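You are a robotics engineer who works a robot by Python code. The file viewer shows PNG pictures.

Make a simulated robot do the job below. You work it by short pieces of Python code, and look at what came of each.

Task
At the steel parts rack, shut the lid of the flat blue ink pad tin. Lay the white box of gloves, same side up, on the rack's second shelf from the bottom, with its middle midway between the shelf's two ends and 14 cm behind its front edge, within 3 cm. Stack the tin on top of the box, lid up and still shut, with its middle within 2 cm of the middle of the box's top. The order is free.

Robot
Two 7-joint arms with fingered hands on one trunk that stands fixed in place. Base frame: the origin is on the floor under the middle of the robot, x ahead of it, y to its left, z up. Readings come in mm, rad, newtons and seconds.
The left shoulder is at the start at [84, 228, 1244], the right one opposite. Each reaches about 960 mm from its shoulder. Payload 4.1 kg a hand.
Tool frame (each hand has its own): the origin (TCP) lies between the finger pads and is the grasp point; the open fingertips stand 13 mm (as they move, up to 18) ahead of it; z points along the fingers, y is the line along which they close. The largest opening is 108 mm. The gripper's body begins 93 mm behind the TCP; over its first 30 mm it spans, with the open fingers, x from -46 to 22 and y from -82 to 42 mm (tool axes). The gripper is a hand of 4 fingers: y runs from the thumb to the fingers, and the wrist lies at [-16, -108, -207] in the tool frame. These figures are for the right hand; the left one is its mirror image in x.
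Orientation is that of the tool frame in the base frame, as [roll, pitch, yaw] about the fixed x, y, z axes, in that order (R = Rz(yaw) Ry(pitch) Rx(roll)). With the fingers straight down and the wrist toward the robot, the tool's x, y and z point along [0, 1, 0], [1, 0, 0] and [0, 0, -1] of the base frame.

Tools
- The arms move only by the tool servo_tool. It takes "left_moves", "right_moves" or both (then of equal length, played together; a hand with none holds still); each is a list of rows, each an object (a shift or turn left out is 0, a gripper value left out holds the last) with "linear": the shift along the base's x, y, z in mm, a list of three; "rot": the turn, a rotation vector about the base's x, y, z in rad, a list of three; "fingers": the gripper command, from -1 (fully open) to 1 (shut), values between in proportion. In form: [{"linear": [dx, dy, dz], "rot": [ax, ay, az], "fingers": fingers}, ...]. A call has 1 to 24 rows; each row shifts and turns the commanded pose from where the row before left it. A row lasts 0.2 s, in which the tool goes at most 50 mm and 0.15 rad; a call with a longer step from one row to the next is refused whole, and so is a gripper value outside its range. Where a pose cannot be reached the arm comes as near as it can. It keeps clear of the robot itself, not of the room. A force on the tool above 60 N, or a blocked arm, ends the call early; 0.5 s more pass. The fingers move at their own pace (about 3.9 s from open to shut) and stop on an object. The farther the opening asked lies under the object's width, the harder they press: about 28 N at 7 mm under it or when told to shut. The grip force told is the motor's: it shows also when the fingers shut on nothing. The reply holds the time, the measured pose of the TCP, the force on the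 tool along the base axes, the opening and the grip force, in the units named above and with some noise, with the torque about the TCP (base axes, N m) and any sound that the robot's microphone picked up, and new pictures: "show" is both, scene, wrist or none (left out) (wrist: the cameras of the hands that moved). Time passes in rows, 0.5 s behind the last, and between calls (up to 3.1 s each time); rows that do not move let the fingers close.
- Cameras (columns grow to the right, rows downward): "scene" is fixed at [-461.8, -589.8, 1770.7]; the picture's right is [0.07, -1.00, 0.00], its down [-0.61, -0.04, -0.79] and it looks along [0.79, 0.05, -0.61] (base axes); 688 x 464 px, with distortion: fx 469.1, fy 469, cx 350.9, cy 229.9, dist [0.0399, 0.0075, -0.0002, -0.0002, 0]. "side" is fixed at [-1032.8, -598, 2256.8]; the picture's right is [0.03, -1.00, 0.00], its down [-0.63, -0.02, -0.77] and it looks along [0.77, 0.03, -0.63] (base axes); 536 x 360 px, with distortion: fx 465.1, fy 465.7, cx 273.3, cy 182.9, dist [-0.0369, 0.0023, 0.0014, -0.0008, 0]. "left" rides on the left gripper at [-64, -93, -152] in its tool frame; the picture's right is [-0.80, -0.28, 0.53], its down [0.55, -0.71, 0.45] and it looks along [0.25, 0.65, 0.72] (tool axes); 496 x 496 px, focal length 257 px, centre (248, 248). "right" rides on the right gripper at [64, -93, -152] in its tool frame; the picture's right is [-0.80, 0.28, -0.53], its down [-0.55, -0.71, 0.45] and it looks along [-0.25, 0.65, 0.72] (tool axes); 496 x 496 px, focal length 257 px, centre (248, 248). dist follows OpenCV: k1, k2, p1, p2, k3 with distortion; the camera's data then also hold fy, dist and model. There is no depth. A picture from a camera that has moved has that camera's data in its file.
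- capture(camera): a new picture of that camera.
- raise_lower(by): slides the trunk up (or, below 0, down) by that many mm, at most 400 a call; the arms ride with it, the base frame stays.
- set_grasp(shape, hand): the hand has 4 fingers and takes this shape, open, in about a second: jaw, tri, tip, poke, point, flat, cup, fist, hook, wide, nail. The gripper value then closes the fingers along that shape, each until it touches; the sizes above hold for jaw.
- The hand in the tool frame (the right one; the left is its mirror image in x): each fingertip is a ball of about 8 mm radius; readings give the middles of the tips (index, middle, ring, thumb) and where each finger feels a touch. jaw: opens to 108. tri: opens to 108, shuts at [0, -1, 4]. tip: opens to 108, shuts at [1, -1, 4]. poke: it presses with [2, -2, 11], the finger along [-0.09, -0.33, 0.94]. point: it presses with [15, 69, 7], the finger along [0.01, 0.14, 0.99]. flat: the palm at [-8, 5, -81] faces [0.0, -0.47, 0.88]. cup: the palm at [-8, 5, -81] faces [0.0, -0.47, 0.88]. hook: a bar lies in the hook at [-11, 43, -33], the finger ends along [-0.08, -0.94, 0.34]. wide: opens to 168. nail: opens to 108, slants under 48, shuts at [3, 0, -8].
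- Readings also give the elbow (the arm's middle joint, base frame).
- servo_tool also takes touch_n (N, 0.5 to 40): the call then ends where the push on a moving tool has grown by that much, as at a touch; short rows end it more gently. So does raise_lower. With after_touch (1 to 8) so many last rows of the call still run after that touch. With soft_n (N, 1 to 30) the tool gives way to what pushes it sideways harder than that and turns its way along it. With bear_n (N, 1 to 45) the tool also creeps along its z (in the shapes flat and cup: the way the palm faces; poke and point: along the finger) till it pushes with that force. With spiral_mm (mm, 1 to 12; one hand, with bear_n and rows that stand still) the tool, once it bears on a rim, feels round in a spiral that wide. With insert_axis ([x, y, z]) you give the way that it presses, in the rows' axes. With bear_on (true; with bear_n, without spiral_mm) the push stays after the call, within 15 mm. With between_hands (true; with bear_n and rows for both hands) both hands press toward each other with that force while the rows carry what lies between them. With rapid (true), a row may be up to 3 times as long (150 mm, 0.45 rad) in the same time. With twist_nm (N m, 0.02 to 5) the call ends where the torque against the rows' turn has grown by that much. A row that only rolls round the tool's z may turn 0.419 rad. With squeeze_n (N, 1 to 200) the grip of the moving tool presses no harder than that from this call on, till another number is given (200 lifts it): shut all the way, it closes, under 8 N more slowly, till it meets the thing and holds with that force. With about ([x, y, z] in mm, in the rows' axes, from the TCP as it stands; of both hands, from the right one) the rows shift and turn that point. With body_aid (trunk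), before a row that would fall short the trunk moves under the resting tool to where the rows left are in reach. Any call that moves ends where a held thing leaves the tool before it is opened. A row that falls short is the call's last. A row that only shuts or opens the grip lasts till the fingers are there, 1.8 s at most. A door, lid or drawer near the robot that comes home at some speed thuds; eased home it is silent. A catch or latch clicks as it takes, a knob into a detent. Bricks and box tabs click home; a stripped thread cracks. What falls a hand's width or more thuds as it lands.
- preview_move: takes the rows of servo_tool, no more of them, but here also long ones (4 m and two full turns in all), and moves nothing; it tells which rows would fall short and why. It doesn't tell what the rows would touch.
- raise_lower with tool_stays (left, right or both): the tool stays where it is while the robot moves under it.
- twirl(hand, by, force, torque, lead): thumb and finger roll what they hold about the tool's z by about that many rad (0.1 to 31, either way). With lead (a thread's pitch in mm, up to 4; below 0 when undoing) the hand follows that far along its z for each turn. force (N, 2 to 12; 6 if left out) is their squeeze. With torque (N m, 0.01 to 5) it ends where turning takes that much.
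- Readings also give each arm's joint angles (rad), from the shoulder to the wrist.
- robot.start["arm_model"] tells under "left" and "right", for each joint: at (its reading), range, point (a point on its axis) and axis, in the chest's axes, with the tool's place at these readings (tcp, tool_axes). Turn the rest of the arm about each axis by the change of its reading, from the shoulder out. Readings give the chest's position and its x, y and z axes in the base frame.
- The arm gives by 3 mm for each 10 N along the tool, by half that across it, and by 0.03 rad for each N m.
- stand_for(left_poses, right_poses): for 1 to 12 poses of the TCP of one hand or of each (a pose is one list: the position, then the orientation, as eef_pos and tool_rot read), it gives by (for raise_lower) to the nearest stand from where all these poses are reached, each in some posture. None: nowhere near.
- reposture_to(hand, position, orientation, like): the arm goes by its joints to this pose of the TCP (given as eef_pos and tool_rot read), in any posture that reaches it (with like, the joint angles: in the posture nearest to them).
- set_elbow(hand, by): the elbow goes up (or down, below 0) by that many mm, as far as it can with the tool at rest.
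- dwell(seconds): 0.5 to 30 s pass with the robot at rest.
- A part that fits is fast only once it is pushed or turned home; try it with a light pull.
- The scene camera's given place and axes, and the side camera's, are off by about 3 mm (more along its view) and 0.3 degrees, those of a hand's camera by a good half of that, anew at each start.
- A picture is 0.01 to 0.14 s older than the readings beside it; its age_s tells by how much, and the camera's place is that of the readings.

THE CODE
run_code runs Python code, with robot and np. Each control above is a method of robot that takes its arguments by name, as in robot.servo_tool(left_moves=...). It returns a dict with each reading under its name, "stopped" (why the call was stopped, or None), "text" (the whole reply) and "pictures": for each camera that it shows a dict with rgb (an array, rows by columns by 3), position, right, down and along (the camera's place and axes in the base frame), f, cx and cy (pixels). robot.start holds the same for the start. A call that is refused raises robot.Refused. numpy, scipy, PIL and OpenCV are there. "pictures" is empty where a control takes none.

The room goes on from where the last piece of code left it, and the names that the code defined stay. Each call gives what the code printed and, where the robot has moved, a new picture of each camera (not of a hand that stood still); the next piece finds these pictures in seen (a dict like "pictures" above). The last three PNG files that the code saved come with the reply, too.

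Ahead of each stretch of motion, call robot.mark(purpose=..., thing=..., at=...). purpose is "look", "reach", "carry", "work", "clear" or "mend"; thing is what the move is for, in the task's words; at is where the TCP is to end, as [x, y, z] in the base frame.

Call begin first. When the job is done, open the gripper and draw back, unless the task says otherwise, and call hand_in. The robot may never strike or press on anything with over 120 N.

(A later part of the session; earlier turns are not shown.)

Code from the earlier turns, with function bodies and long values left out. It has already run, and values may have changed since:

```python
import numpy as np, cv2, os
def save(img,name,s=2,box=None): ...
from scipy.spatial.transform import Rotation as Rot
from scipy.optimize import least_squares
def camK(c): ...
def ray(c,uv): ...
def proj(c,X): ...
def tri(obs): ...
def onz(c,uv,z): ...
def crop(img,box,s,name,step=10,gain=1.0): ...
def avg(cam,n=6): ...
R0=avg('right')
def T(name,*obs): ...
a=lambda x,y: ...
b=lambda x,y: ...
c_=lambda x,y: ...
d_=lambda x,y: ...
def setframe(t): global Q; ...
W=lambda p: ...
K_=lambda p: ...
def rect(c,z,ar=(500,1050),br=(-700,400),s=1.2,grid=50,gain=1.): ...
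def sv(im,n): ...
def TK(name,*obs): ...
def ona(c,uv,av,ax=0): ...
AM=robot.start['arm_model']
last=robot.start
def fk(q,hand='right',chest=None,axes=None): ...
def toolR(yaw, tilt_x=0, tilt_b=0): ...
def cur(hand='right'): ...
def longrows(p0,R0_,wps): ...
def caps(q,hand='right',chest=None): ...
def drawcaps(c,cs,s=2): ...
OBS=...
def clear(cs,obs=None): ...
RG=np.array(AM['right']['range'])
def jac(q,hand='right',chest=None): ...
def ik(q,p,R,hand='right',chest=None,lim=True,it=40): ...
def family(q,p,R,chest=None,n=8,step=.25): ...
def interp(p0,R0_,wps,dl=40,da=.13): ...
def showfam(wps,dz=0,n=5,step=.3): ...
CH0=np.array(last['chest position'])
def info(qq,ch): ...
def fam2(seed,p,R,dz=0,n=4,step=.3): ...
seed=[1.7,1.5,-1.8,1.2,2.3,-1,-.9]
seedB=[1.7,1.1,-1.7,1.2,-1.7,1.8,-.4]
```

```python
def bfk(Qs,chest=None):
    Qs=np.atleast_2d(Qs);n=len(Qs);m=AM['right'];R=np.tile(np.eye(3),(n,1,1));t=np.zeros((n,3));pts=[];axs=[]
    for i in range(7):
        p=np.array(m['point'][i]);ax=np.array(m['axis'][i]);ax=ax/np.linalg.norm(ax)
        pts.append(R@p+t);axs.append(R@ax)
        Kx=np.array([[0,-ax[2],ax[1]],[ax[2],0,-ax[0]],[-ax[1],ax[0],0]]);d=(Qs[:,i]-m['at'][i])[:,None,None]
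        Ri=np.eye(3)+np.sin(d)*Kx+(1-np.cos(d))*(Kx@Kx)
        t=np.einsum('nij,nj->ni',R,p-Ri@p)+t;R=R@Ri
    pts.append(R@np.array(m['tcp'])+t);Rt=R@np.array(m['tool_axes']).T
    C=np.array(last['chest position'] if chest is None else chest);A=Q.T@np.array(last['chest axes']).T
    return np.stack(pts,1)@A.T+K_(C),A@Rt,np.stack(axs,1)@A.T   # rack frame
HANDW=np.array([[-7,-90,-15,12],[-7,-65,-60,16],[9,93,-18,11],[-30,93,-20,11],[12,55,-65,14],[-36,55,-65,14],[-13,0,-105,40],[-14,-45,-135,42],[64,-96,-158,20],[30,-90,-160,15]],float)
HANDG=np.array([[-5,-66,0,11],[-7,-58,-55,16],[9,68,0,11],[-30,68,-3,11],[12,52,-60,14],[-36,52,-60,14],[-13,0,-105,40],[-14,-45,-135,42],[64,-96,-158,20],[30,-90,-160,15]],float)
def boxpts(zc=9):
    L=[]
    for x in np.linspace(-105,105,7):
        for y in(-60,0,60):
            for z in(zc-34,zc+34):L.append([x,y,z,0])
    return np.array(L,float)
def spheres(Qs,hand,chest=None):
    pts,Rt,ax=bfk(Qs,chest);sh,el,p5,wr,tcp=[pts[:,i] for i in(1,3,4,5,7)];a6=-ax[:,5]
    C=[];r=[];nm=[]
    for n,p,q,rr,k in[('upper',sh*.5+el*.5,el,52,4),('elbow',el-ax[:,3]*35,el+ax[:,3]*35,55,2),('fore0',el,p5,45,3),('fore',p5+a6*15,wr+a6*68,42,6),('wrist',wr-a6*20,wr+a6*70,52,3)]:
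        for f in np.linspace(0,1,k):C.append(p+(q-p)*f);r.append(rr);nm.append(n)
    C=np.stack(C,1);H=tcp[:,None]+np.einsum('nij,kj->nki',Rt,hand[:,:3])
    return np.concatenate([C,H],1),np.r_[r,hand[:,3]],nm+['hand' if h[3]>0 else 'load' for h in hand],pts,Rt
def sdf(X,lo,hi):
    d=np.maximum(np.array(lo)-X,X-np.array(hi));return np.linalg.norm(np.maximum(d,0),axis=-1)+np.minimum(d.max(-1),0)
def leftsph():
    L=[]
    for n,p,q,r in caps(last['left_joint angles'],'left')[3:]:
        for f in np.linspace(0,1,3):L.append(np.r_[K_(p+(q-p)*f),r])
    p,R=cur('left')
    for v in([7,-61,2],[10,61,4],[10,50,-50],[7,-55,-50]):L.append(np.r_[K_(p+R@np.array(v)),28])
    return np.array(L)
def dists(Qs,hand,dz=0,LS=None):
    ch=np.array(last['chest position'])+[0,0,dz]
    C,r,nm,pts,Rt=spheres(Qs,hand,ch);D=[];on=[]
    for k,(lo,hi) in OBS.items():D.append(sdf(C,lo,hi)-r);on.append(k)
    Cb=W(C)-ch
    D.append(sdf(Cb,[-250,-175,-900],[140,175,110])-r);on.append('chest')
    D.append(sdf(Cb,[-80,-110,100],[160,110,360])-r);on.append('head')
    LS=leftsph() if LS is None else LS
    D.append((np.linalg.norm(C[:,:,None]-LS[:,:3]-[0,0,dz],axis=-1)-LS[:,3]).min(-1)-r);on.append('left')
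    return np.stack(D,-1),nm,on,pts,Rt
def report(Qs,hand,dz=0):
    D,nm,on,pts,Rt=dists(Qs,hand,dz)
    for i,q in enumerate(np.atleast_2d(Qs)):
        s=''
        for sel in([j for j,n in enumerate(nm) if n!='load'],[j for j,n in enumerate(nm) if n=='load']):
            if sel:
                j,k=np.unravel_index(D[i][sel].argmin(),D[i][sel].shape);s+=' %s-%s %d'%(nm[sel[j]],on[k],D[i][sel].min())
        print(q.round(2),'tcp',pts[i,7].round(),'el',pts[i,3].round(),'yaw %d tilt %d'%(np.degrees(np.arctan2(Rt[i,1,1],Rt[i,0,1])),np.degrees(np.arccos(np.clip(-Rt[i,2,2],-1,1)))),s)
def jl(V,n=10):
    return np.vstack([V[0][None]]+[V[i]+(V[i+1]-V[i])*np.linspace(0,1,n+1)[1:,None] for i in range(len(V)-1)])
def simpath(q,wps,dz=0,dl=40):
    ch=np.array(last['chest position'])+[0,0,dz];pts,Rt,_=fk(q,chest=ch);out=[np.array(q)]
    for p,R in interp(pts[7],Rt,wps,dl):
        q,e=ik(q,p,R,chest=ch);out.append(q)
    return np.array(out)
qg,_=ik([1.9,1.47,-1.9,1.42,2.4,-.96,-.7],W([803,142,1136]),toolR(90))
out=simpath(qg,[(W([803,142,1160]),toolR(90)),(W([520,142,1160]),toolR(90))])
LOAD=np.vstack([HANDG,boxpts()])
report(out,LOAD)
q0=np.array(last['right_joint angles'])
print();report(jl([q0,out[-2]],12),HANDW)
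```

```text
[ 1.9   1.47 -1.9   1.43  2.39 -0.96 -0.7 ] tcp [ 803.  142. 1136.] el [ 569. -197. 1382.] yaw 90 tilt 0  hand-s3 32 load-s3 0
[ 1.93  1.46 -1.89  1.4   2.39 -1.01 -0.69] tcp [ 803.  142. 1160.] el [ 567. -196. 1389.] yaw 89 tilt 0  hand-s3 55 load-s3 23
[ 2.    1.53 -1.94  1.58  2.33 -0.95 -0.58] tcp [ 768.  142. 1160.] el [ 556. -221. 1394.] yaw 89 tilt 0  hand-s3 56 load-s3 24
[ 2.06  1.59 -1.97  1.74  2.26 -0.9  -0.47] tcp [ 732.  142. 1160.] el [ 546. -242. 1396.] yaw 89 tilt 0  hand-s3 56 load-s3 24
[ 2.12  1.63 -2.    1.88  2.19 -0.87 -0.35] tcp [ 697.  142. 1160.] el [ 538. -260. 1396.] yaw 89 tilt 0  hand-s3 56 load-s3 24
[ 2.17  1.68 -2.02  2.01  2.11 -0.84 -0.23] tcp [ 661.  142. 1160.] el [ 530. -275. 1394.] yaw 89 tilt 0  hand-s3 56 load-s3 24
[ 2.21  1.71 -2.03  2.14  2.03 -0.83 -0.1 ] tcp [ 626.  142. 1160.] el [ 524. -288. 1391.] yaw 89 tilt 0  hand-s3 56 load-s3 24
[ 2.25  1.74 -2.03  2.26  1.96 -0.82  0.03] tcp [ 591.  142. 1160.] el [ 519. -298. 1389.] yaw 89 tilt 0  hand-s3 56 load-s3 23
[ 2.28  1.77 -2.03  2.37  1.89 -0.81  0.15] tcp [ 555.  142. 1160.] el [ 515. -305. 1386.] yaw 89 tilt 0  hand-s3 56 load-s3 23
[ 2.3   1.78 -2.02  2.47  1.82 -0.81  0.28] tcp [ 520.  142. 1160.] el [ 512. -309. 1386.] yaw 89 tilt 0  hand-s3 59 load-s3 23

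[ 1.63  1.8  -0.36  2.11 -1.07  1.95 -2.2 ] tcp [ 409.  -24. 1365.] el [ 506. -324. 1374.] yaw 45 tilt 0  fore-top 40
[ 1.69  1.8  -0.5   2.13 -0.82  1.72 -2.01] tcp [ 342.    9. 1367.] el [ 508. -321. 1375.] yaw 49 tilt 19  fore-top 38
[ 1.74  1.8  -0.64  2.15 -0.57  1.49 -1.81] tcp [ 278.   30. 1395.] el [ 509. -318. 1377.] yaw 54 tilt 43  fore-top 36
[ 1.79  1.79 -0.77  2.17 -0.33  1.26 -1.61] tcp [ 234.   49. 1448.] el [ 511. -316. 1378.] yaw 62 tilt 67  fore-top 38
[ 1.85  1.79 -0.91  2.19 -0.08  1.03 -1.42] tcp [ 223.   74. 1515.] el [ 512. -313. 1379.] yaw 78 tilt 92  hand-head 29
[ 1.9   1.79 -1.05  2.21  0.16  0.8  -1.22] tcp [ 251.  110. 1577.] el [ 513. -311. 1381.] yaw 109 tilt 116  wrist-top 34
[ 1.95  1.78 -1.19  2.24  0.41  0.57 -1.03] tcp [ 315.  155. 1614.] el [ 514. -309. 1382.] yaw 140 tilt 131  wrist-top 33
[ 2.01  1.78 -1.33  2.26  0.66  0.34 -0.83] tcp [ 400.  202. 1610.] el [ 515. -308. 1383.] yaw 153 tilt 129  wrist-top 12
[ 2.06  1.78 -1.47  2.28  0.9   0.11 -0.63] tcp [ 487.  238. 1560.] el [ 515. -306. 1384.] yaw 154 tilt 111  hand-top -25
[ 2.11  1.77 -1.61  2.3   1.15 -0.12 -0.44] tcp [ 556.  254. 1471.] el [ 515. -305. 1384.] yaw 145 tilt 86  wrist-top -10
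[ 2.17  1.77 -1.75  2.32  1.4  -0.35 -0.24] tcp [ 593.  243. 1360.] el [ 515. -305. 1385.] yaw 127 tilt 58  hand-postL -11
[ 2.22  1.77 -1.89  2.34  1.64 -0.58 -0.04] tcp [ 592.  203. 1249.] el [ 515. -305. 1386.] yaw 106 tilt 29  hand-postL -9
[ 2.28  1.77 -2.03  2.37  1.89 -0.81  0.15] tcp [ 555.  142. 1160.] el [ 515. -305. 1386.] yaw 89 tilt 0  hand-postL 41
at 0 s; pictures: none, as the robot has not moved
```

```python
LS0=leftsph()
def optim(V0,free,hand,extra=None,dz=0,ca=35,cl=22,wt=1.,n=10,mj=.12,nfev=60,wl=1.):
    V0=np.array(V0,float)
    need=None
    def f(x):
        V=V0.copy();V[free]=x.reshape(-1,7);Qs=jl(V,n)
        D,nm,on,pts,Rt=dists(Qs,hand,dz,LS0)
        need=np.array([cl if k=='load' else ca for k in nm])
        res=[(np.maximum(0,need[None,:,None]-D).max(-1)/3).ravel(),
             (np.maximum(0,mj-np.minimum(V-RG[:,0],RG[:,1]-V))[free]*60).ravel(),
             (np.diff(V,axis=0)*[.7,1,.7,1,.5,.7,.5]).ravel(),
             (np.diff(pts[:,7],axis=0)/60*wl).ravel(),
             (wt*(Rt[:,:,2]-[0,0,-1])).ravel()]
        if extra:res.append(extra(V,pts[::n],Rt[::n]))
        return np.concatenate(res)
    r=least_squares(f,V0[free].ravel(),max_nfev=nfev)
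    V=V0.copy();V[free]=r.x.reshape(-1,7);return V,r.cost
def poseerr(p,Rk,pt,Rb,wp=.5,wr=40):
    return np.r_[(p-np.array(pt))*wp,Rot.from_matrix(Rk@(Q.T@Rb).T).as_rotvec()*wr]
qx=out[-2]
qp,e=ik([.6,1.6,-.6,1.5,1.5,-1,-.8],W([520,-150,680]),toolR(90));print(qp,e)
qm,e=ik([1.4,1.7,-1.2,2.3,1,-.3,.8],W([420,140,900]),toolR(90));print(qm,e)
ex=lambda V,P_,R_:np.r_[poseerr(P_[0,7],R_[0],[555,150,1165],toolR(90),.2),poseerr(P_[-1,7],R_[-1],[520,-150,680],toolR(90),.1)]
import time;t=time.time()
V,c=optim([qx,qx*.7+qm*.3,qm,qp],[0,1,2,3],LOAD,ex,wt=2);print(c,time.time()-t)
report(jl(V,6),LOAD)
```

```text
[-0.109  1.618 -0.939  2.023  2.482 -0.055 -1.569] 1.7455386582514054e-06
[ 1.535  1.401 -2.4    2.356 -0.417 -0.349  1.846] 0.14014399770036157
179.3739177567395 5.566651821136475
[ 2.61  1.74 -2.37  2.41  1.85 -0.77  0.21] tcp [ 542.  139. 1165.] el [ 502. -307. 1406.] yaw 89 tilt 1  hand-s3 61 load-s3 28
[ 2.64  1.69 -2.39  2.44  1.87 -0.62  0.38] tcp [ 507.  173. 1183.] el [ 501. -296. 1422.] yaw 85 tilt 8  hand-postL 39 load-s3 30
[ 2.67  1.64 -2.4   2.46  1.9  -0.46  0.55] tcp [ 470.  202. 1203.] el [ 498. -285. 1437.] yaw 81 tilt 18  hand-postL 30 load-postL 27
[ 2.7   1.59 -2.42  2.49  1.92 -0.31  0.72] tcp [ 433.  226. 1226.] el [ 494. -274. 1453.] yaw 76 tilt 28  elbow-top 39 load-postL 20
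[ 2.72  1.54 -2.43  2.52  1.94 -0.15  0.89] tcp [ 397.  244. 1250.] el [ 488. -263. 1469.] yaw 72 tilt 38  elbow-top 36 load-postL 33
[ 2.75  1.49 -2.45  2.55  1.97  0.    1.06] tcp [ 363.  257. 1276.] el [ 481. -253. 1484.] yaw 68 tilt 48  upper-top 36 load-left 53
[ 2.78  1.45 -2.46  2.58  1.99  0.16  1.23] tcp [ 332.  265. 1303.] el [ 473. -242. 1499.] yaw 66 tilt 59  elbow-top 33 load-left 43
[ 2.49  1.57 -2.46  2.57  1.37  0.09  1.48] tcp [ 373.  247. 1229.] el [ 515. -254. 1439.] yaw 68 tilt 53  elbow-top 33 load-postL 69
[ 2.2   1.69 -2.46  2.57  0.74  0.02  1.73] tcp [ 405.  211. 1146.] el [ 531. -284. 1382.] yaw 68 tilt 46  wrist-blue 47 load-s3 32
[ 1.9   1.81 -2.45  2.56  0.12 -0.05  1.98] tcp [ 420.  156. 1062.] el [ 521. -324. 1340.] yaw 66 tilt 37  hand-s3 32 load-s3 20
[ 1.61  1.94 -2.45  2.56 -0.51 -0.12  2.23] tcp [414.  84. 987.] el [ 491. -366. 1320.] yaw 65 tilt 28  wrist-s3 29 load-s3 71
[ 1.32  2.06 -2.45  2.56 -1.13 -0.19  2.47] tcp [382.  -2. 931.] el [ 450. -399. 1326.] yaw 66 tilt 18  wrist-s3 60 load-chest 30
[ 1.02  2.18 -2.45  2.55 -1.76 -0.26  2.72] tcp [323. -96. 899.] el [ 407. -416. 1357.] yaw 72 tilt 11  hand-chest 97 load-chest 19
[ 0.72  2.07 -2.11  2.48 -1.36 -0.21  2.27] tcp [ 366. -117.  866.] el [ 448. -391. 1352.] yaw 81 tilt 5  fore-s3 73 load-chest 45
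[ 0.41  1.96 -1.78  2.42 -0.96 -0.17  1.83] tcp [ 395. -121.  831.] el [ 479. -377. 1325.] yaw 89 tilt 9  fore-s3 48 load-chest 72
[ 0.11  1.85 -1.44  2.35 -0.57 -0.12  1.38] tcp [ 413. -115.  796.] el [ 493. -378. 1286.] yaw 95 tilt 10  fore-s3 33 load-chest 86
[-0.2   1.74 -1.1   2.28 -0.17 -0.08  0.93] tcp [ 429. -112.  762.] el [ 486. -393. 1246.] yaw 98 tilt 8  elbow-yellow 31 load-chest 99
[-0.5   1.64 -0.77  2.22  0.23 -0.03  0.48] tcp [ 451. -125.  736.] el [ 458. -420. 1217.] yaw 96 tilt 4  fore0-s3 38 load-s2 83
[-0.81  1.53 -0.43  2.15  0.62  0.01  0.03] tcp [ 485. -169.  720.] el [ 414. -452. 1207.] yaw 90 tilt 0  wrist-s3 68 load-s2 78
at 0 s; pictures: none, as the robot has not moved
```

```python
def loadpts(tb,sgn):
    B=boxpts();R=toolR(90*sgn,0,tb).T@toolR(90*sgn);B[:,:3]=B[:,:3]@R.T;return np.vstack([HANDG,B])
def summary(V,hand,dz,n=8):
    Qs=jl(V,n);D,nm,on,pts,Rt=dists(Qs,hand,dz,LS0);s=''
    for sel in([j for j,k in enumerate(nm) if k!='load'],[j for j,k in enumerate(nm) if k=='load']):
        if sel:
            i,j,k=np.unravel_index(D[:,sel].argmin(),D[:,sel].shape);s+=' %s-%s %d'%(nm[sel[j]],on[k],D[:,sel].min())
    mg=np.minimum(Qs-RG[:,0],RG[:,1]-Qs).min(0)
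    print(s,'margins',mg.round(2),'max tilt %d'%np.degrees(np.arccos((-Rt[:,2,2]).min())),'len %d'%np.linalg.norm(np.diff(pts[:,7],axis=0),axis=1).sum())
RES={}
for name,yaw,sd,dzs in[('A',90,[2.1,1.45,-2,1.4,2.4,-1,-.7],(-150,-90)),('B',-90,[1.9,1.1,-1.9,1.,-1.5,1.9,-.3],(-90,0,130,220))]:
  for dz in dzs:
    ch=CH0+[0,0,dz];q,e=ik(sd,W([803,142,1160]),toolR(yaw),chest=ch)
    zc=1250 if dz<=0 else 1000
    y2=yaw if name=='A' else -45
    V=[q]
    for p,y in[([600,130,1165],yaw),([430,130,1180 if dz<=0 else 1160],y2),([420,-60,zc],y2),([420,-260,zc],y2)]:
        V.append(simpath(V[-1],[(W(p),toolR(y))],dz)[-1])
    def ex(V,P_,R_):
        C,r,nm,_,_=spheres(V[-1:],LOAD,ch)
        return np.r_[poseerr(P_[0,7],R_[0],[803,142,1160],toolR(yaw)),np.maximum(0,C[0,:,0]+r-520)/3]
    V,c=optim(V,[0,1,2,3,4],LOAD,ex,dz,wt=2,n=6,nfev=50)
    RES[name,dz]=V
    print('==',name,dz,'cost %.0f'%c);summary(V,LOAD,dz);report(V,LOAD,dz)
```

```text
== A -150 cost 3
 elbow-yellow 34 load-blue 20 margins [0.12 0.47 0.23 0.31 0.12 0.33 2.17] max tilt 3 len 528
[ 2.34  1.25 -2.34  1.03  2.74 -1.26 -0.84] tcp [ 803.  142. 1160.] el [ 525. -136. 1328.] yaw 89 tilt 0  elbow-blue 34 load-s3 23
[ 2.66  1.58 -2.12  1.74  2.29 -1.22 -0.15] tcp [ 649.  124. 1213.] el [ 492. -268. 1310.] yaw 84 tilt 1  elbow-yellow 39 load-blue 57
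[ 2.84  1.7  -1.91  2.09  2.28 -1.38  0.36] tcp [ 489.   94. 1250.] el [ 475. -313. 1291.] yaw 81 tilt 0  wrist-top 38 load-blue 21
[ 2.81  1.89 -1.43  2.2   2.5  -1.67  0.45] tcp [ 402.  -18. 1272.] el [ 472. -357. 1234.] yaw 87 tilt 3  elbow-yellow 35 load-blue 79
[ 1.81  2.09 -0.54  2.15  2.74 -1.63  0.09] tcp [ 403.  -57. 1245.] el [ 429. -403. 1205.] yaw 99 tilt 1  elbow-red 74 load-blue 70
== A -90 cost 2
 elbow-yellow 34 load-blue 21 margins [0.34 0.4  0.55 0.12 0.3  0.53 2.21] max tilt 4 len 481
[ 2.14  1.4  -2.01  1.24  2.49 -1.17 -0.71] tcp [ 803.  142. 1160.] el [ 551. -176. 1340.] yaw 89 tilt 0  elbow-yellow 34 load-s3 23
[ 2.39  1.66 -1.92  1.87  2.16 -1.14 -0.08] tcp [ 659.  132. 1209.] el [ 514. -276. 1332.] yaw 84 tilt 1  elbow-yellow 40 load-blue 64
[ 2.62  1.76 -1.82  2.32  1.99 -1.3   0.79] tcp [ 508.  113. 1239.] el [ 491. -315. 1325.] yaw 62 tilt 2  wrist-top 51 load-blue 21
[ 2.57  1.93 -1.51  2.39  2.25 -1.44  0.53] tcp [ 455.   41. 1246.] el [ 480. -357. 1280.] yaw 78 tilt 1  elbow-yellow 36 load-blue 37
[ 2.34  2.17 -1.14  2.39  2.57 -1.48  0.26] tcp [ 414.  -31. 1242.] el [ 437. -413. 1218.] yaw 90 tilt 4  elbow-red 68 load-blue 70
== B -90 cost 29
 wrist-postL 34 load-chest 14 margins [0.12 0.61 0.1  0.22 1.73 0.07 1.93] max tilt 43 len 856
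[ 2.12  0.9  -2.46  0.66 -1.13  1.94 -1.07] tcp [ 802.  141. 1162.] el [ 536.    3. 1352.] yaw -86 tilt 3  hand-s3 55 load-s3 18
[ 2.49  1.17 -2.44  1.47 -1.07  1.85 -0.72] tcp [ 638.  116. 1171.] el [ 494. -124. 1424.] yaw -76 tilt 8  hand-blue 34 load-s3 26
[ 2.7   1.1  -2.36  2.   -1.07  1.89 -0.45] tcp [ 487.   79. 1166.] el [ 441. -128. 1469.] yaw -61 tilt 8  wrist-left 48 load-s3 31
[ 2.39  1.96 -1.43  2.25 -0.96  1.89 -1.04] tcp [ 404.  -12. 1216.] el [ 478. -363. 1269.] yaw -14 tilt 33  elbow-yellow 34 load-chest 84
[ 2.85  1.55 -1.13  2.29  0.45  1.89  0.55] tcp [ 124. -210. 1306.] el [ 445. -294. 1402.] yaw -68 tilt 27  wrist-head 55 load-chest 39
== B 0 cost 10
 elbow-top 27 load-s3 21 margins [0.1  0.63 0.18 0.12 1.32 0.12 1.15] max tilt 17 len 635
[ 1.98  0.91 -2.38  0.73 -1.14  1.89 -0.93] tcp [ 803.  142. 1160.] el [ 559.    7. 1400.] yaw -89 tilt 0  hand-s3 56 load-s3 22
[ 2.05  1.23 -1.97  1.29 -1.54  1.89 -0.93] tcp [ 751.  117. 1193.] el [ 562. -109. 1425.] yaw -66 tilt 4  hand-blue 34 load-blue 22
[ 2.08  1.44 -1.76  2.18 -1.01  1.89  0.17] tcp [ 456.   50. 1168.] el [ 552. -189. 1421.] yaw -85 tilt 9  elbow-top 38 load-blue 21
[ 2.85  1.94 -1.88  2.39 -1.36  1.85 -1.86] tcp [ 453.  -15. 1270.] el [ 481. -357. 1364.] yaw 21 tilt 2  hand-blue 69 load-blue 39
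[ 2.87  1.29 -2.04  2.2  -1.2   1.78 -1.15] tcp [ 412.   89. 1306.] el [ 428. -211. 1551.] yaw -6 tilt 4  elbow-top 34 load-chest 113
== B 130 cost 22
 fore-blue 27 load-s3 9 margins [1.25 0.33 0.16 0.07 0.58 0.09 2.11] max tilt 21 len 923
[ 1.59  0.99 -1.72  0.83 -1.59  1.92 -0.74] tcp [ 804.  142. 1160.] el [ 601.  -24. 1425.] yaw -89 tilt 1  elbow-top 33 load-s3 21
[ 1.47  1.18 -1.3   1.24 -1.85  1.89 -0.84] tcp [ 780.  157. 1197.] el [ 609. -101. 1421.] yaw -67 tilt 10  elbow-top 34 load-s3 41
[ 1.41  1.34 -1.4   2.03 -0.9   1.84  0.89] tcp [ 451.   56. 1199.] el [ 604. -163. 1421.] yaw -129 tilt 4  elbow-top 34 load-blue 42
[ 1.71  0.63 -1.99  2.42 -1.51  1.69  0.43] tcp [ 376.   33. 1072.] el [ 548.  104. 1429.] yaw -42 tilt 10  elbow-top 34 load-chest 38
[ 1.29  2.24 -2.41  2.44 -2.28  0.94 -0.11] tcp [ 414. -267.  965.] el [ 390. -430. 1471.] yaw -89 tilt 21  hand-s3 72 load-s3 42
== B 220 cost 75
 elbow-top 10 load-chest 9 margins [0.83 0.28 0.1  0.1  0.12 0.06 0.64] max tilt 89 len 1509
[ 1.28  0.95 -1.23  0.85 -1.95  1.94 -0.72] tcp [ 804.  142. 1161.] el [ 609.  -39. 1425.] yaw -88 tilt 2  elbow-top 30 load-s3 20
[ 1.01  1.25 -0.86  2.04 -2.4   1.89 -1.37] tcp [ 675.  146. 1224.] el [ 607. -175. 1421.] yaw -10 tilt 10  elbow-top 34 load-blue 35
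[ 1.16  1.13 -1.21  2.39 -1.87  1.89 -0.74] tcp [ 425.   91. 1157.] el [ 614. -115. 1421.] yaw -10 tilt 15  elbow-top 34 load-s3 59
[ 1.48  0.81 -2.45  2.41 -1.86  1.15  1.95] tcp [ 399. -135. 1056.] el [ 597.   14. 1444.] yaw -125 tilt 35  elbow-top 33 load-s3 24
[-0.32  2.28 -2.46  2.4  -2.74  0.   -2.36] tcp [ -42. -467. 1400.] el [ 442. -324. 1665.] yaw 90 tilt 89  elbow-top 40 load-chest 59
at 0 s; pictures: none, as the robot has not moved
```

```python
dz=-120;ch=CH0+[0,0,dz]
qpre,e=ik([2.5,1.62,-2.0,1.8,2.2,-1.2,-.1],W([640,135,1215]),toolR(90),chest=ch)
report([q0,qpre],HANDW,dz)
for nv in(1,2):
  for q6v in (0.4,-0.3):
    if nv==1:
        v=(q0+qpre)/2;v[4]=-.6;v[5]=q6v;v[6]=-2;V=[q0,v,qpre]
    else:
        v=(q0+qpre)/2;v[4]=-1;v[5]=q6v;v[6]=-2.5;v2=qpre.copy();v2[5]=-.2;v2[4]=1.5;V=[q0,v,v2,qpre]
    V,c=optim(V,list(range(1,nv+1)),HANDW,None,dz,ca=50,wt=.3,n=10)
    RES['in',nv,q6v]=V
    print('==',nv,q6v,'cost %.0f'%c);summary(V,HANDW,dz);report(jl(V,5),HANDW,dz)
```

```text
[ 1.63  1.8  -0.36  2.11 -1.07  1.95 -2.2 ] tcp [ 409.  -24. 1245.] el [ 506. -324. 1254.] yaw 45 tilt 0  elbow-yellow 6
[ 2.49  1.61 -1.97  1.78  2.3  -1.21 -0.2 ] tcp [ 640.  135. 1215.] el [ 507. -265. 1322.] yaw 89 tilt 0  hand-blue 36
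== 1 0.4 cost 1001
 hand-top -31 margins [ 0.48  0.06  0.6  -0.01  0.56  0.06  0.12] max tilt 148 len 1221
[ 1.63  1.8  -0.36  2.11 -1.07  1.95 -2.2 ] tcp [ 409.  -24. 1245.] el [ 506. -324. 1254.] yaw 45 tilt 0  elbow-yellow 6
[ 1.72  1.94 -0.55  2.19 -0.97  1.8  -2.34] tcp [ 393.  -33. 1219.] el [ 472. -363. 1249.] yaw 50 tilt 2  elbow-yellow 34
[ 1.82  2.08 -0.75  2.27 -0.88  1.66 -2.48] tcp [ 376.  -40. 1193.] el [ 438. -398. 1234.] yaw 56 tilt 4  elbow-red 68
[ 1.91  2.22 -0.95  2.35 -0.78  1.51 -2.61] tcp [ 355.  -43. 1170.] el [ 403. -428. 1207.] yaw 61 tilt 8  elbow-s3 94
[ 2.    2.37 -1.15  2.44 -0.69  1.37 -2.75] tcp [ 332.  -41. 1154.] el [ 370. -451. 1170.] yaw 67 tilt 16  elbow-s3 104
[ 2.09  2.51 -1.34  2.52 -0.59  1.22 -2.88] tcp [ 307.  -32. 1148.] el [ 339. -466. 1125.] yaw 70 tilt 26  hand-chest 100
[ 2.17  2.33 -1.47  2.37 -0.01  0.73 -2.35] tcp [ 314.   18. 1384.] el [ 399. -440. 1153.] yaw 58 tilt 90  elbow-s3 74
[ 2.25  2.15 -1.59  2.22  0.57  0.25 -1.81] tcp [ 499.   38. 1542.] el [ 448. -405. 1189.] yaw 77 tilt 148  hand-top 41
[ 2.33  1.97 -1.72  2.08  1.14 -0.24 -1.27] tcp [ 707.   91. 1492.] el [ 483. -362. 1230.] yaw 112 tilt 122  hand-top 18
[ 2.41  1.79 -1.84  1.93  1.72 -0.73 -0.73] tcp [ 754.  138. 1322.] el [ 503. -315. 1275.] yaw 111 tilt 60  elbow-yellow 14
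[ 2.49  1.61 -1.97  1.78  2.3  -1.21 -0.2 ] tcp [ 640.  135. 1215.] el [ 507. -265. 1322.] yaw 89 tilt 0  hand-blue 36
== 1 -0.3 cost 546
 elbow-yellow 6 margins [0.48 0.01 0.6  0.1  0.56 0.06 0.8 ] max tilt 149 len 1876
[ 1.63  1.8  -0.36  2.11 -1.07  1.95 -2.2 ] tcp [ 409.  -24. 1245.] el [ 506. -324. 1254.] yaw 45 tilt 0  elbow-yellow 6
[ 1.77  1.95 -0.57  2.17 -0.95  1.2  -2.12] tcp [ 345.   73. 1319.] el [ 469. -366. 1249.] yaw 51 tilt 36  elbow-yellow 37
[ 1.92  2.1  -0.79  2.23 -0.84  0.44 -2.04] tcp [ 294.   76. 1456.] el [ 433. -404. 1226.] yaw 41 tilt 75  hand-head 50
[ 2.06  2.26 -1.    2.29 -0.73 -0.31 -1.95] tcp [ 291.  -47. 1583.] el [ 401. -434. 1188.] yaw 4 tilt 116  elbow-s3 85
[ 2.2   2.41 -1.22  2.36 -0.62 -1.07 -1.87] tcp [ 333. -258. 1597.] el [ 374. -453. 1136.] yaw -26 tilt 149  elbow-s3 91
[ 2.34  2.56 -1.44  2.42 -0.5  -1.82 -1.79] tcp [ 372. -441. 1448.] el [ 354. -458. 1074.] yaw -36 tilt 132  fore-s3 108
[ 2.37  2.37 -1.54  2.29  0.06 -1.7  -1.47] tcp [ 585. -394. 1471.] el [ 406. -438. 1122.] yaw 0 tilt 128  hand-top 60
[ 2.4   2.18 -1.65  2.16  0.62 -1.58 -1.15] tcp [ 742. -268. 1420.] el [ 448. -407. 1173.] yaw 39 tilt 106  elbow-s3 38
[ 2.43  1.99 -1.75  2.03  1.18 -1.46 -0.83] tcp [ 796. -113. 1327.] el [ 480. -367. 1224.] yaw 73 tilt 74  elbow-yellow 32
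[ 2.46  1.8  -1.86  1.91  1.74 -1.33 -0.52] tcp [ 747.   25. 1244.] el [ 500. -319. 1275.] yaw 91 tilt 38  elbow-yellow 16
[ 2.49  1.61 -1.97  1.78  2.3  -1.21 -0.2 ] tcp [ 640.  135. 1215.] el [ 507. -265. 1322.] yaw 89 tilt 0  hand-blue 36
== 2 0.4 cost 371
 elbow-yellow 6 margins [ 0.1   0.44 -0.02  0.05  0.12  0.06  0.12] max tilt 118 len 2114
[ 1.63  1.8  -0.36  2.11 -1.07  1.95 -2.2 ] tcp [ 409.  -24. 1245.] el [ 506. -324. 1254.] yaw 45 tilt 0  elbow-yellow 6
[ 1.88  1.87 -0.33  2.18 -1.4   1.94 -2.34] tcp [ 441.  -39. 1315.] el [ 481. -349. 1259.] yaw 42 tilt 32  elbow-yellow 33
[ 2.13  1.93 -0.3   2.25 -1.74  1.94 -2.48] tcp [ 442.  -95. 1409.] el [ 460. -373. 1251.] yaw 39 tilt 62  elbow-yellow 55
[ 2.37  2.   -0.28  2.32 -2.07  1.93 -2.61] tcp [ 404. -199. 1486.] el [ 446. -395. 1229.] yaw -40 tilt 88  elbow-yellow 70
[ 2.62  2.06 -0.25  2.39 -2.41  1.92 -2.75] tcp [ 337. -337. 1503.] el [ 440. -408. 1199.] yaw -129 tilt 104  elbow-red 77
[ 2.87  2.13 -0.23  2.46 -2.74  1.91 -2.88] tcp [ 267. -476. 1437.] el [ 444. -412. 1163.] yaw -132 tilt 106  elbow-s3 64
[ 2.84  2.03 -0.7   2.33 -2.15  1.59 -2.05] tcp [ 344. -190. 1556.] el [ 454. -394. 1213.] yaw -99 tilt 111  elbow-yellow 60
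[ 2.81  1.92 -1.17  2.19 -1.56  1.27 -1.22] tcp [ 342.   32. 1491.] el [ 466. -367. 1255.] yaw 4 tilt 83  elbow-yellow 47
[ 2.78  1.82 -1.64  2.06 -0.96  0.94 -0.39] tcp [ 350.  137. 1460.] el [ 478. -337. 1287.] yaw 35 tilt 103  elbow-yellow 42
[ 2.74  1.71 -2.12  1.93 -0.37  0.62  0.45] tcp [ 480.  220. 1429.] el [ 488. -307. 1310.] yaw 154 tilt 99  hand-left 38
[ 2.71  1.61 -2.59  1.79  0.22  0.3   1.28] tcp [ 680.  240. 1313.] el [ 495. -279. 1326.] yaw 114 tilt 52  hand-postL 37
[ 2.67  1.61 -2.46  1.79  0.64 -0.    0.98] tcp [ 742.  230. 1373.] el [ 498. -276. 1326.] yaw 100 tilt 58  elbow-yellow 47
[ 2.62  1.61 -2.34  1.79  1.05 -0.31  0.69] tcp [ 790.  201. 1368.] el [ 500. -273. 1325.] yaw 80 tilt 52  elbow-yellow 44
[ 2.58  1.61 -2.22  1.79  1.47 -0.61  0.39] tcp [ 793.  175. 1316.] el [ 503. -270. 1324.] yaw 68 tilt 36  elbow-yellow 42
[ 2.53  1.61 -2.09  1.78  1.89 -0.91  0.1 ] tcp [ 738.  157. 1253.] el [ 505. -267. 1323.] yaw 71 tilt 17  elbow-yellow 39
[ 2.49  1.61 -1.97  1.78  2.3  -1.21 -0.2 ] tcp [ 640.  135. 1215.] el [ 507. -265. 1322.] yaw 89 tilt 0  hand-blue 36
== 2 -0.3 cost 211
 elbow-yellow 6 margins [0.12 0.11 0.52 0.12 0.56 0.06 0.18] max tilt 154 len 1847
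[ 1.63  1.8  -0.36  2.11 -1.07  1.95 -2.2 ] tcp [ 409.  -24. 1245.] el [ 506. -324. 1254.] yaw 45 tilt 0  elbow-yellow 6
[ 1.88  1.93 -0.29  2.14 -1.07  1.77 -1.92] tcp [ 354.  -28. 1318.] el [ 465. -368. 1252.] yaw 34 tilt 29  elbow-yellow 46
[ 2.12  2.06 -0.23  2.16 -1.07  1.6  -1.64] tcp [ 279.  -63. 1381.] el [ 430. -407. 1223.] yaw 20 tilt 59  elbow-red 78
[ 2.36  2.2  -0.16  2.19 -1.07  1.42 -1.36] tcp [ 191. -126. 1414.] el [ 407. -434. 1173.] yaw 5 tilt 86  hand-head 74
[ 2.6   2.33 -0.09  2.22 -1.07  1.24 -1.08] tcp [ 100. -209. 1403.] el [ 399. -441. 1108.] yaw -6 tilt 108  hand-head 72
[ 2.85  2.46 -0.03  2.25 -1.07  1.07 -0.8 ] tcp [  22. -294. 1341.] el [ 406. -426. 1038.] yaw -13 tilt 121  hand-chest 49
[ 2.85  2.28 -0.43  2.28 -0.49  0.61 -0.07] tcp [ -20. -282. 1387.] el [ 434. -421. 1116.] yaw 80 tilt 120  elbow-s3 49
[ 2.85  2.09 -0.84  2.31  0.08  0.16  0.65] tcp [  32. -245. 1529.] el [ 455. -399. 1192.] yaw 160 tilt 154  elbow-yellow 58
[ 2.85  1.9  -1.24  2.34  0.65 -0.3   1.38] tcp [ 165.  -62. 1625.] el [ 466. -364. 1261.] yaw -158 tilt 109  elbow-yellow 49
[ 2.85  1.72 -1.64  2.37  1.22 -0.75  2.1 ] tcp [ 337.  163. 1533.] el [ 469. -321. 1320.] yaw 29 tilt 73  elbow-yellow 70
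[ 2.85  1.53 -2.05  2.39  1.79 -1.21  2.82] tcp [ 485.  216. 1266.] el [ 464. -273. 1369.] yaw -13 tilt 55  hand-left 49
[ 2.78  1.55 -2.03  2.27  1.89 -1.21  2.22] tcp [ 504.  208. 1254.] el [ 474. -270. 1361.] yaw 2 tilt 41  hand-left 49
[ 2.7   1.56 -2.01  2.15  1.99 -1.21  1.62] tcp [ 527.  192. 1242.] el [ 483. -267. 1352.] yaw 22 tilt 29  wrist-top 50
[ 2.63  1.58 -2.    2.03  2.1  -1.21  1.01] tcp [ 557.  172. 1233.] el [ 492. -266. 1342.] yaw 44 tilt 20  hand-postL 49
[ 2.56  1.59 -1.98  1.9   2.2  -1.21  0.41] tcp [ 595.  151. 1224.] el [ 500. -265. 1332.] yaw 67 tilt 10  elbow-yellow 49
[ 2.49  1.61 -1.97  1.78  2.3  -1.21 -0.2 ] tcp [ 640.  135. 1215.] el [ 507. -265. 1322.] yaw 89 tilt 0  hand-blue 36
at 0 s; pictures: none, as the robot has not moved
```

```python
dz=0;ch=CH0
qpre,e=ik([2.1,1.6,-2.0,1.8,2.2,-1.,-.3],W([700,135,1240]),toolR(90),chest=ch)
def ex(V,P_,R_):
    p=P_[-1,7]
    return np.r_[Rot.from_matrix(R_[-1]@(Q.T@toolR(90)).T).as_rotvec()*4,(p-[803,142,1215])/120,max(0,V[-1,5]+.6)*20,(P_[-1,3,2]-1400)/20]
OBS['box']=([698,82,1093],[908,202,1161])
for q5v in(-.8,.5,1.5):
    v=(q0+qpre)/2;v[3]=1.7;v[4]=q5v;v[5]=0;v[6]=-3.9-(q5v+1) if q5v<-5 else -1.3
    V,c=optim([q0,v,qpre],[1,2],HANDW,ex,dz,ca=45,wt=.3,n=10,nfev=100)
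    RES['in0',q5v]=V
    print('==',q5v,'cost %.0f'%c);summary(V,HANDW,dz);report(jl(V,5),HANDW,dz)
del OBS['box']
print('exit')
out=simpath(qg,[(W([803,142,1160]),toolR(90)),(W([600,140,1200]),toolR(90)),(W([470,125,1255]),toolR(90)),(W([415,60,1290]),toolR(90)),(W([410,-150,1300]),toolR(90))])
report(out,LOAD)
```

```text
== -0.8 cost 9411
 wrist-s3 -68 margins [-0.14 -0.38  2.21 -0.06  0.09  0.06  0.13] max tilt 122 len 2782
[ 1.63  1.8  -0.36  2.11 -1.07  1.95 -2.2 ] tcp [ 409.  -24. 1365.] el [ 506. -324. 1374.] yaw 45 tilt 0  fore-top 40
[ 1.58  2.03 -0.27  2.2  -1.26  1.74 -2.34] tcp [ 444.  -28. 1390.] el [ 443. -386. 1370.] yaw 41 tilt 22  hand-top 81
[ 1.53  2.26 -0.18  2.29 -1.46  1.52 -2.47] tcp [ 467.  -49. 1436.] el [ 365. -431. 1369.] yaw 45 tilt 46  hand-top 27
[ 1.48  2.49 -0.1   2.39 -1.66  1.31 -2.6 ] tcp [ 463.  -75. 1492.] el [ 279. -453. 1369.] yaw 64 tilt 70  hand-top 59
[ 1.43  2.72 -0.01  2.48 -1.85  1.09 -2.74] tcp [ 430.  -85. 1544.] el [ 189. -454. 1369.] yaw 84 tilt 96  wrist-head 80
[ 1.38  2.95  0.08  2.57 -2.05  0.88 -2.87] tcp [ 381.  -67. 1573.] el [ 101. -432. 1369.] yaw 88 tilt 122  wrist-head 32
[ 0.85  2.42  0.11  2.28 -1.08  0.69 -1.74] tcp [ 360.  146. 1419.] el [ 322. -385. 1463.] yaw 30 tilt 44  hand-head 32
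[ 0.31  1.9   0.14  1.99 -0.12  0.51 -0.6 ] tcp [ 542.  180. 1512.] el [ 495. -350. 1345.] yaw 123 tilt 121  hand-top -24
[-0.22  1.37  0.17  1.7   0.85  0.32  0.53] tcp [ 883.  -13. 1177.] el [ 476. -395. 1136.] yaw 58 tilt 67  wrist-yellow -75
[-0.76  0.84  0.2   1.41  1.81  0.13  1.67] tcp [ 719. -448.  710.] el [ 257. -461. 1029.] yaw -60 tilt 87  hand-s2 10
[-1.29  0.32  0.23  1.12  2.78 -0.05  2.8 ] tcp [  15. -702.  603.] el [ -16. -422. 1099.] yaw 55 tilt 62  upper-chest 31
== 0.5 cost 1865
 hand-top -24 margins [0.83 0.76 0.05 0.24 1.62 0.06 0.8 ] max tilt 172 len 1530
[ 1.63  1.8  -0.36  2.11 -1.07  1.95 -2.2 ] tcp [ 409.  -24. 1365.] el [ 506. -324. 1374.] yaw 45 tilt 0  fore-top 40
[ 1.55  1.78 -0.28  2.14 -1.1   1.55 -1.7 ] tcp [ 376.   71. 1408.] el [ 512. -319. 1369.] yaw 34 tilt 33  fore-top 42
[ 1.47  1.76 -0.2   2.17 -1.14  1.15 -1.2 ] tcp [ 332.  126. 1480.] el [ 518. -314. 1364.] yaw 31 tilt 67  fore-top 46
[ 1.38  1.74 -0.12  2.21 -1.17  0.75 -0.7 ] tcp [ 288.  132. 1560.] el [ 524. -310. 1357.] yaw 43 tilt 99  hand-head 31
[ 1.3   1.72 -0.04  2.24 -1.21  0.35 -0.2 ] tcp [ 254.   97. 1626.] el [ 530. -306. 1349.] yaw 69 tilt 128  hand-left 38
[ 1.22  1.7   0.04  2.27 -1.25 -0.05  0.3 ] tcp [ 234.   37. 1669.] el [ 535. -304. 1340.] yaw 103 tilt 151  hand-head 33
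[ 1.4   1.6  -0.47  2.2  -0.8  -0.42  0.31] tcp [ 379.  103. 1708.] el [ 561. -259. 1341.] yaw 128 tilt 169  wrist-top 33
[ 1.59  1.5  -0.98  2.12 -0.36 -0.8   0.33] tcp [ 573.  216. 1639.] el [ 576. -213. 1351.] yaw 122 tilt 129  hand-top -20
[ 1.77  1.4  -1.49  2.05  0.09 -1.18  0.34] tcp [ 734.  265. 1453.] el [ 581. -170. 1370.] yaw 90 tilt 94  hand-postL 9
[ 1.95  1.3  -2.    1.97  0.53 -1.55  0.36] tcp [ 816.  165. 1282.] el [ 574. -135. 1398.] yaw 54 tilt 83  wrist-postL 28
[ 2.14  1.2  -2.52  1.9   0.97 -1.93  0.38] tcp [ 804.  -22. 1251.] el [ 556. -110. 1435.] yaw 7 tilt 102  elbow-top 32
== 1.5 cost 15
 fore-top 40 margins [0.94 0.12 0.56 0.11 1.8  0.06 0.8 ] max tilt 111 len 698
[ 1.63  1.8  -0.36  2.11 -1.07  1.95 -2.2 ] tcp [ 409.  -24. 1365.] el [ 506. -324. 1374.] yaw 45 tilt 0  fore-top 40
[ 1.51  1.93 -0.42  2.17 -1.02  1.68 -1.88] tcp [ 403.   18. 1346.] el [ 477. -358. 1369.] yaw 30 tilt 18  fore-top 52
[ 1.38  2.06 -0.48  2.23 -0.96  1.41 -1.56] tcp [ 406.   56. 1334.] el [ 442. -384. 1374.] yaw 16 tilt 37  wrist-top 47
[ 1.26  2.19 -0.55  2.29 -0.91  1.13 -1.23] tcp [ 420.   85. 1328.] el [ 404. -403. 1387.] yaw 3 tilt 55  wrist-top 44
[ 1.14  2.32 -0.61  2.35 -0.86  0.86 -0.91] tcp [ 445.  104. 1324.] el [ 363. -411. 1407.] yaw -6 tilt 71  wrist-top 58
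[ 1.01  2.45 -0.68  2.4  -0.81  0.59 -0.59] tcp [ 480.  108. 1320.] el [ 323. -408. 1434.] yaw -14 tilt 84  wrist-top 83
[ 1.21  2.24 -0.94  2.29 -0.44  0.35 -0.31] tcp [ 544.  135. 1405.] el [ 396. -408. 1385.] yaw 112 tilt 109  hand-top 49
[ 1.42  2.03 -1.21  2.18 -0.08  0.12 -0.04] tcp [ 643.  158. 1428.] el [ 465. -376. 1354.] yaw 128 tilt 105  wrist-top 44
[ 1.62  1.82 -1.47  2.07  0.29 -0.12  0.23] tcp [ 730.  205. 1382.] el [ 522. -319. 1348.] yaw 122 tilt 81  elbow-yellow 51
[ 1.82  1.61 -1.74  1.96  0.66 -0.35  0.5 ] tcp [ 776.  258. 1302.] el [ 557. -248. 1367.] yaw 100 tilt 53  elbow-yellow 57
[ 2.02  1.4  -2.    1.84  1.03 -0.59  0.78] tcp [ 787.  284. 1230.] el [ 563. -174. 1407.] yaw 69 tilt 27  hand-box 44
exit
[ 1.9   1.47 -1.9   1.43  2.39 -0.96 -0.7 ] tcp [ 803.  142. 1136.] el [ 569. -197. 1382.] yaw 90 tilt 0  hand-s3 32 load-s3 0
[ 1.93  1.46 -1.89  1.4   2.39 -1.01 -0.69] tcp [ 803.  142. 1160.] el [ 567. -196. 1389.] yaw 89 tilt 0  hand-s3 55 load-s3 23
[ 2.01  1.53 -1.93  1.56  2.34 -0.97 -0.58] tcp [ 769.  142. 1167.] el [ 556. -220. 1395.] yaw 89 tilt 0  hand-s3 62 load-s3 30
[ 2.08  1.58 -1.96  1.71  2.27 -0.94 -0.47] tcp [ 735.  141. 1173.] el [ 546. -240. 1399.] yaw 89 tilt 0  elbow-top 60 load-s3 37
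[ 2.14  1.63 -1.98  1.84  2.21 -0.92 -0.36] tcp [ 701.  141. 1180.] el [ 536. -258. 1400.] yaw 89 tilt 0  elbow-top 60 load-s3 44
[ 2.2   1.67 -1.99  1.96  2.15 -0.91 -0.25] tcp [ 668.  141. 1187.] el [ 529. -273. 1399.] yaw 90 tilt 0  elbow-top 63 load-s3 50
[ 2.25  1.71 -1.99  2.07  2.1  -0.91 -0.14] tcp [ 634.  140. 1193.] el [ 522. -286. 1397.] yaw 90 tilt 0  hand-blue 66 load-s3 57
[ 2.29  1.74 -1.98  2.17  2.06 -0.92 -0.03] tcp [ 600.  140. 1200.] el [ 516. -297. 1395.] yaw 90 tilt 0  hand-blue 66 load-s3 64
[ 2.35  1.77 -1.96  2.26  2.04 -0.95  0.07] tcp [ 567.  136. 1214.] el [ 510. -306. 1394.] yaw 90 tilt 0  hand-blue 63 load-s3 77
[ 2.4   1.79 -1.93  2.33  2.04 -0.99  0.16] tcp [ 535.  133. 1228.] el [ 505. -314. 1393.] yaw 90 tilt 0  wrist-top 56 load-blue 75
[ 2.45  1.8  -1.89  2.4   2.06 -1.02  0.25] tcp [ 502.  129. 1241.] el [ 501. -318. 1394.] yaw 90 tilt 0  wrist-top 42 load-blue 71
[ 2.51  1.8  -1.85  2.45  2.09 -1.05  0.34] tcp [ 470.  125. 1255.] el [ 497. -320. 1398.] yaw 90 tilt 0  wrist-top 37 load-blue 69
[ 2.78  1.84 -2.03  2.48  2.14 -1.1   0.35] tcp [ 452.  103. 1267.] el [ 487. -337. 1391.] yaw 89 tilt 0  wrist-top 37 load-blue 55
[ 3.05  1.88 -2.21  2.48  2.21 -1.18  0.37] tcp [ 436.   82. 1281.] el [ 481. -349. 1381.] yaw 90 tilt 0  wrist-top 38 load-blue 55
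[ 3.05  1.93 -2.09  2.48  2.29 -1.28  0.39] tcp [ 420.   61. 1296.] el [ 482. -356. 1367.] yaw 90 tilt 0  wrist-top 43 load-blue 69
[ 3.05  2.04 -1.99  2.48  2.34 -1.43  0.39] tcp [ 420.   25. 1299.] el [ 484. -368. 1327.] yaw 90 tilt 1  wrist-top 41 load-blue 70
[ 3.05  2.15 -1.88  2.48  2.4  -1.56  0.39] tcp [ 418.  -11. 1300.] el [ 484. -377. 1289.] yaw 90 tilt 0  elbow-yellow 41 load-blue 72
[ 3.05  2.24 -1.76  2.48  2.47 -1.68  0.4 ] tcp [ 414.  -46. 1298.] el [ 480. -383. 1256.] yaw 90 tilt 0  elbow-yellow 31 load-blue 75
[ 3.05  2.31 -1.66  2.46  2.54 -1.8   0.41] tcp [ 412.  -80. 1297.] el [ 476. -386. 1230.] yaw 89 tilt 0  elbow-yellow 32 load-blue 77
[ 3.05  2.36 -1.56  2.42  2.61 -1.91  0.41] tcp [ 411. -115. 1298.] el [ 471. -389. 1210.] yaw 89 tilt 0  elbow-yellow 37 load-blue 78
[ 2.7   2.4  -1.26  2.36  2.68 -1.91  0.25] tcp [ 410. -150. 1300.] el [ 424. -425. 1210.] yaw 89 tilt 0  wrist-top 54 load-blue 80
at 0 s; pictures: none, as the robot has not moved
```

```python
def ik_el(q,p,R,ez,chest=None,ax=2):
    def f(q):
        pts,Rt,_=fk(q,chest=chest)
        return np.r_[pts[7]-p,Rot.from_matrix(R@Rt.T).as_rotvec()*300,(K_(pts[3])[ax]-ez)*.3]
    r=least_squares(f,q);return r.x,r.cost
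print(K_(toolR(-90,10)@[-16,-108,-207]),K_(toolR(-90,-10)@[-16,-108,-207]))
for tx in(0,8,14):
  for tb in(0,20,35):
    q,c=ik_el(seedB,W([803,142,1132]),toolR(-90,tx,tb),1385)
    print(tx,tb,end=' ');report([q],HANDW);print('    wrist',K_(fk(q)[0][5]).round(),'a6',K_(-fk(q)[2][5]).round(2))
# hand outline in the tool frame from the pictures
p,R=cur('right')
def tl(name,*obs):
    X,f=tri(obs);print(name,(R.T@(X-p)).round(1),f.round(1))
def onx(c,uv,x,p=p,R=R):
    o,v=ray(c,uv);o=R.T@(o-p);v=R.T@v;return o+v*(x-o[0])/v[0]
e=lambda x,y:((x+.5)/2.5-.5,(y+.5)/2.5-.5)
print('thumb IP',onx(R0,e(561,933),4),'MCP',onx(R0,e(642,838),8),'index DIP',onx(R0,e(637,573),18),'PIP',onx(R0,e(677,541),19))
crop(R0['rgb'],(190,160,400,430),5,'a.png',20)
```

```text
[-16.     70.414 222.609] [-16.    142.304 185.101]
0 0 [ 1.93  0.91 -2.34  0.74 -1.15  1.87 -0.9 ] tcp [ 803.  142. 1132.] el [ 566.    6. 1385.] yaw -90 tilt 0  hand-blue 40
    wrist [ 787.  250. 1339.] a6 [ 0.62 -0.62  0.47]
0 20 [ 1.89  1.06 -1.98  1.1  -1.59  1.85 -0.45] tcp [ 803.  142. 1132.] el [ 578.  -44. 1385.] yaw -90 tilt 19  hand-s3 36
    wrist [ 717.  250. 1321.] a6 [ 0.75 -0.35  0.56]
0 35 [ 1.88  1.09 -1.93  1.3  -1.78  1.84 -0.18] tcp [ 803.  142. 1132.] el [ 579.  -55. 1385.] yaw -90 tilt 34  hand-s3 27
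    wrist [ 671.  250. 1292.] a6 [ 0.75 -0.14  0.65]
8 0 [ 1.91  1.03 -2.17  0.83 -1.21  1.83 -0.84] tcp [ 803.  142. 1132.] el [ 576.  -34. 1385.] yaw -90 tilt 7  hand-s3 32
    wrist [ 787.  220. 1352.] a6 [ 0.67 -0.65  0.36]
8 20 [ 1.88  1.16 -1.9   1.2  -1.59  1.77 -0.43] tcp [ 803.  142. 1132.] el [ 581.  -80. 1385.] yaw -87 tilt 21  hand-s3 24
    wrist [ 713.  220. 1333.] a6 [ 0.78 -0.37  0.5 ]
8 35 [ 1.88  1.19 -1.87  1.41 -1.8   1.75 -0.17] tcp [ 803.  142. 1132.] el [ 582.  -91. 1385.] yaw -85 tilt 35  hand-s3 16
    wrist [ 664.  220. 1303.] a6 [ 0.76 -0.14  0.63]
14 0 [ 1.9   1.1  -2.1   0.9  -1.2   1.77 -0.81] tcp [ 803.  142. 1132.] el [ 580.  -62. 1385.] yaw -90 tilt 13  hand-s3 22
    wrist [ 787.  197. 1359.] a6 [ 0.69 -0.66  0.28]
14 20 [ 1.88  1.23 -1.88  1.26 -1.58  1.69 -0.43] tcp [ 803.  142. 1132.] el [ 582. -106. 1385.] yaw -85 tilt 24  hand-s3 14
    wrist [ 710.  197. 1340.] a6 [ 0.8  -0.38  0.46]
14 35 [ 1.87  1.26 -1.85  1.47 -1.81  1.66 -0.17] tcp [ 803.  142. 1132.] el [ 581. -116. 1385.] yaw -81 tilt 37  hand-s3 8
    wrist [ 660.  197. 1309.] a6 [ 0.77 -0.15  0.62]
thumb IP [  4.    -54.136 -14.224] MCP [  8.    -40.772 -45.05 ] index DIP [ 18.     54.338 -11.282] PIP [ 19.     48.134 -36.716]
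at 0 s; pictures: a.png
```

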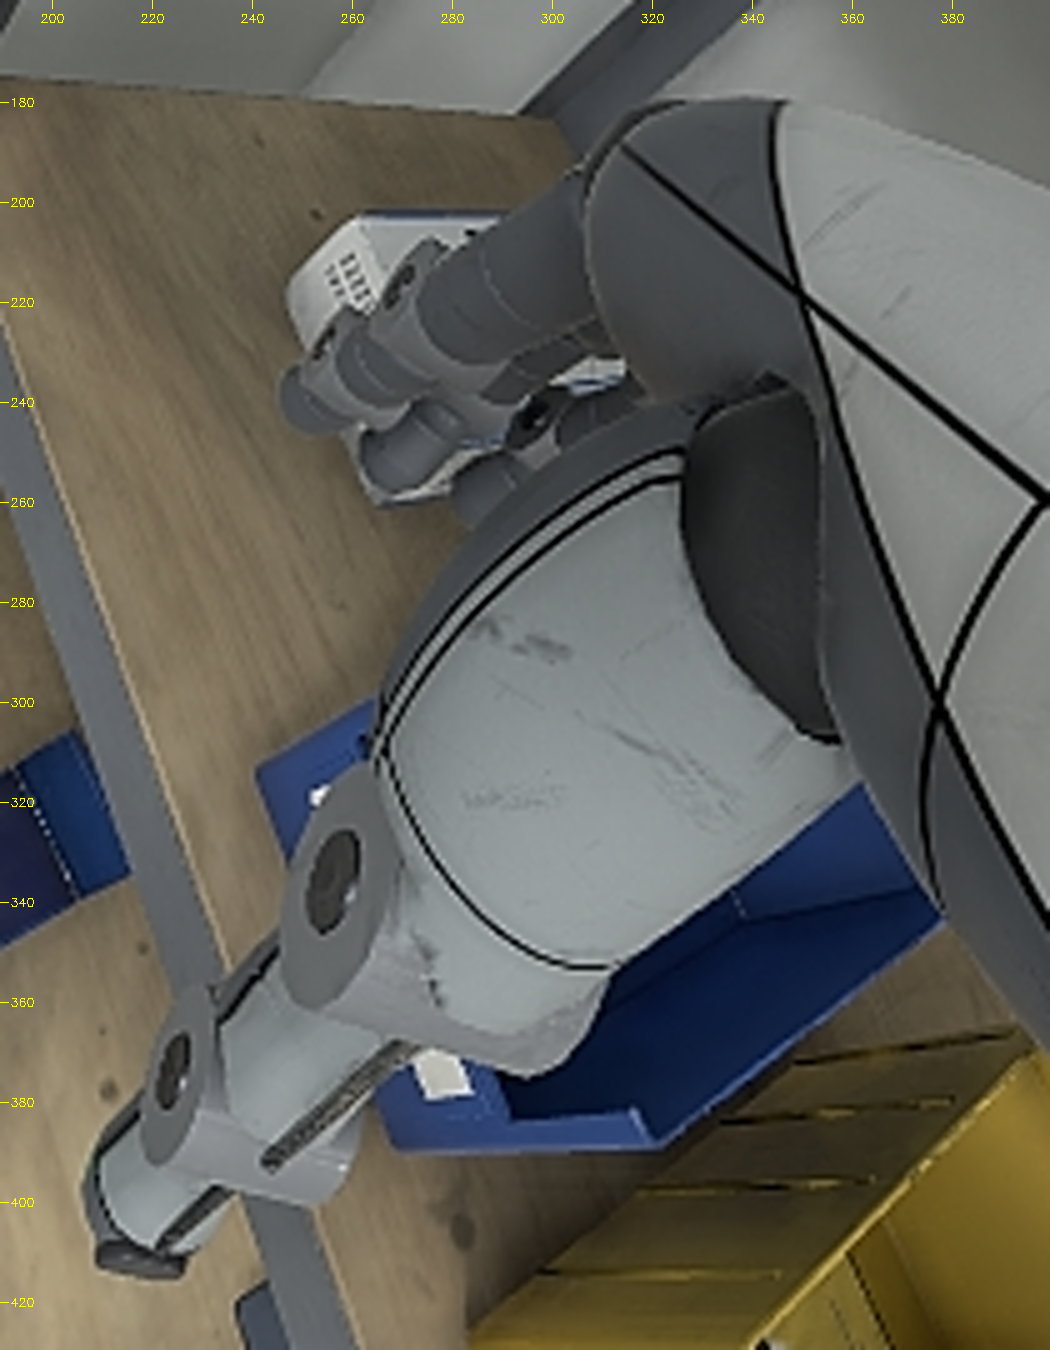

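```python
def show(r,hand='right'):
    global last
    last=r
    p,R=cur(hand);Rk=Q.T@R
    print('t',r['time'],'stopped',r['stopped'],'tcp',K_(p).round(1),'yaw %.1f'%np.degrees(np.arctan2(Rk[1,1],Rk[0,1])),'z',Rk[:,2].round(3))
    print(' F',K_(r[hand+'_contact_force']).round(1),'T',K_(r[hand+'_wrist_torque']).round(2),'w',r[hand+'_grip_width'],'gf',r[hand+'_gripper_force'],'tips',r[hand+'_fingertips'])
    print(' q',r[hand+'_joint angles'],'elbow',K_(r[hand+'_elbow']).round(),'chest',r['chest position'])
    for k,v in r.items():
        if k not in robot.start: print(' ',k,':',v)
robot.mark(purpose='reach',thing='white box of gloves',at=W([803,142,1135]).round().tolist())
r=robot.set_grasp(shape='wide',hand='right');show(r)
R1=avg('right',3);S1=avg('scene',3)
crop(R1['rgb'],(190,140,420,496),4,'a.png',20)
crop(S1['rgb'],(160,70,280,200),8,'b.png',20,1.3)
```

```text
t 0.9 stopped None tcp [ 413.2  -22.6 1362.5] yaw 45.0 z [-0.003  0.002 -1.   ]
 F [-0.5 -0.1  0.4] T [-0.03  0.04 -0.01] w 164.0 gf 0.1 tips [[8.8, 91.1, -19.0], [-9.8, 88.8, -17.1], [-28.0, 91.2, -21.0], [-9.5, -90.2, -16.2]]
 q [1.632, 1.799, -0.356, 2.107, -1.066, 1.95, -2.203] elbow [ 509. -326. 1375.] chest [4.0, -2.1, 1208.3]
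at 1 s; pictures: scene, right, side, a.png, b.png
```

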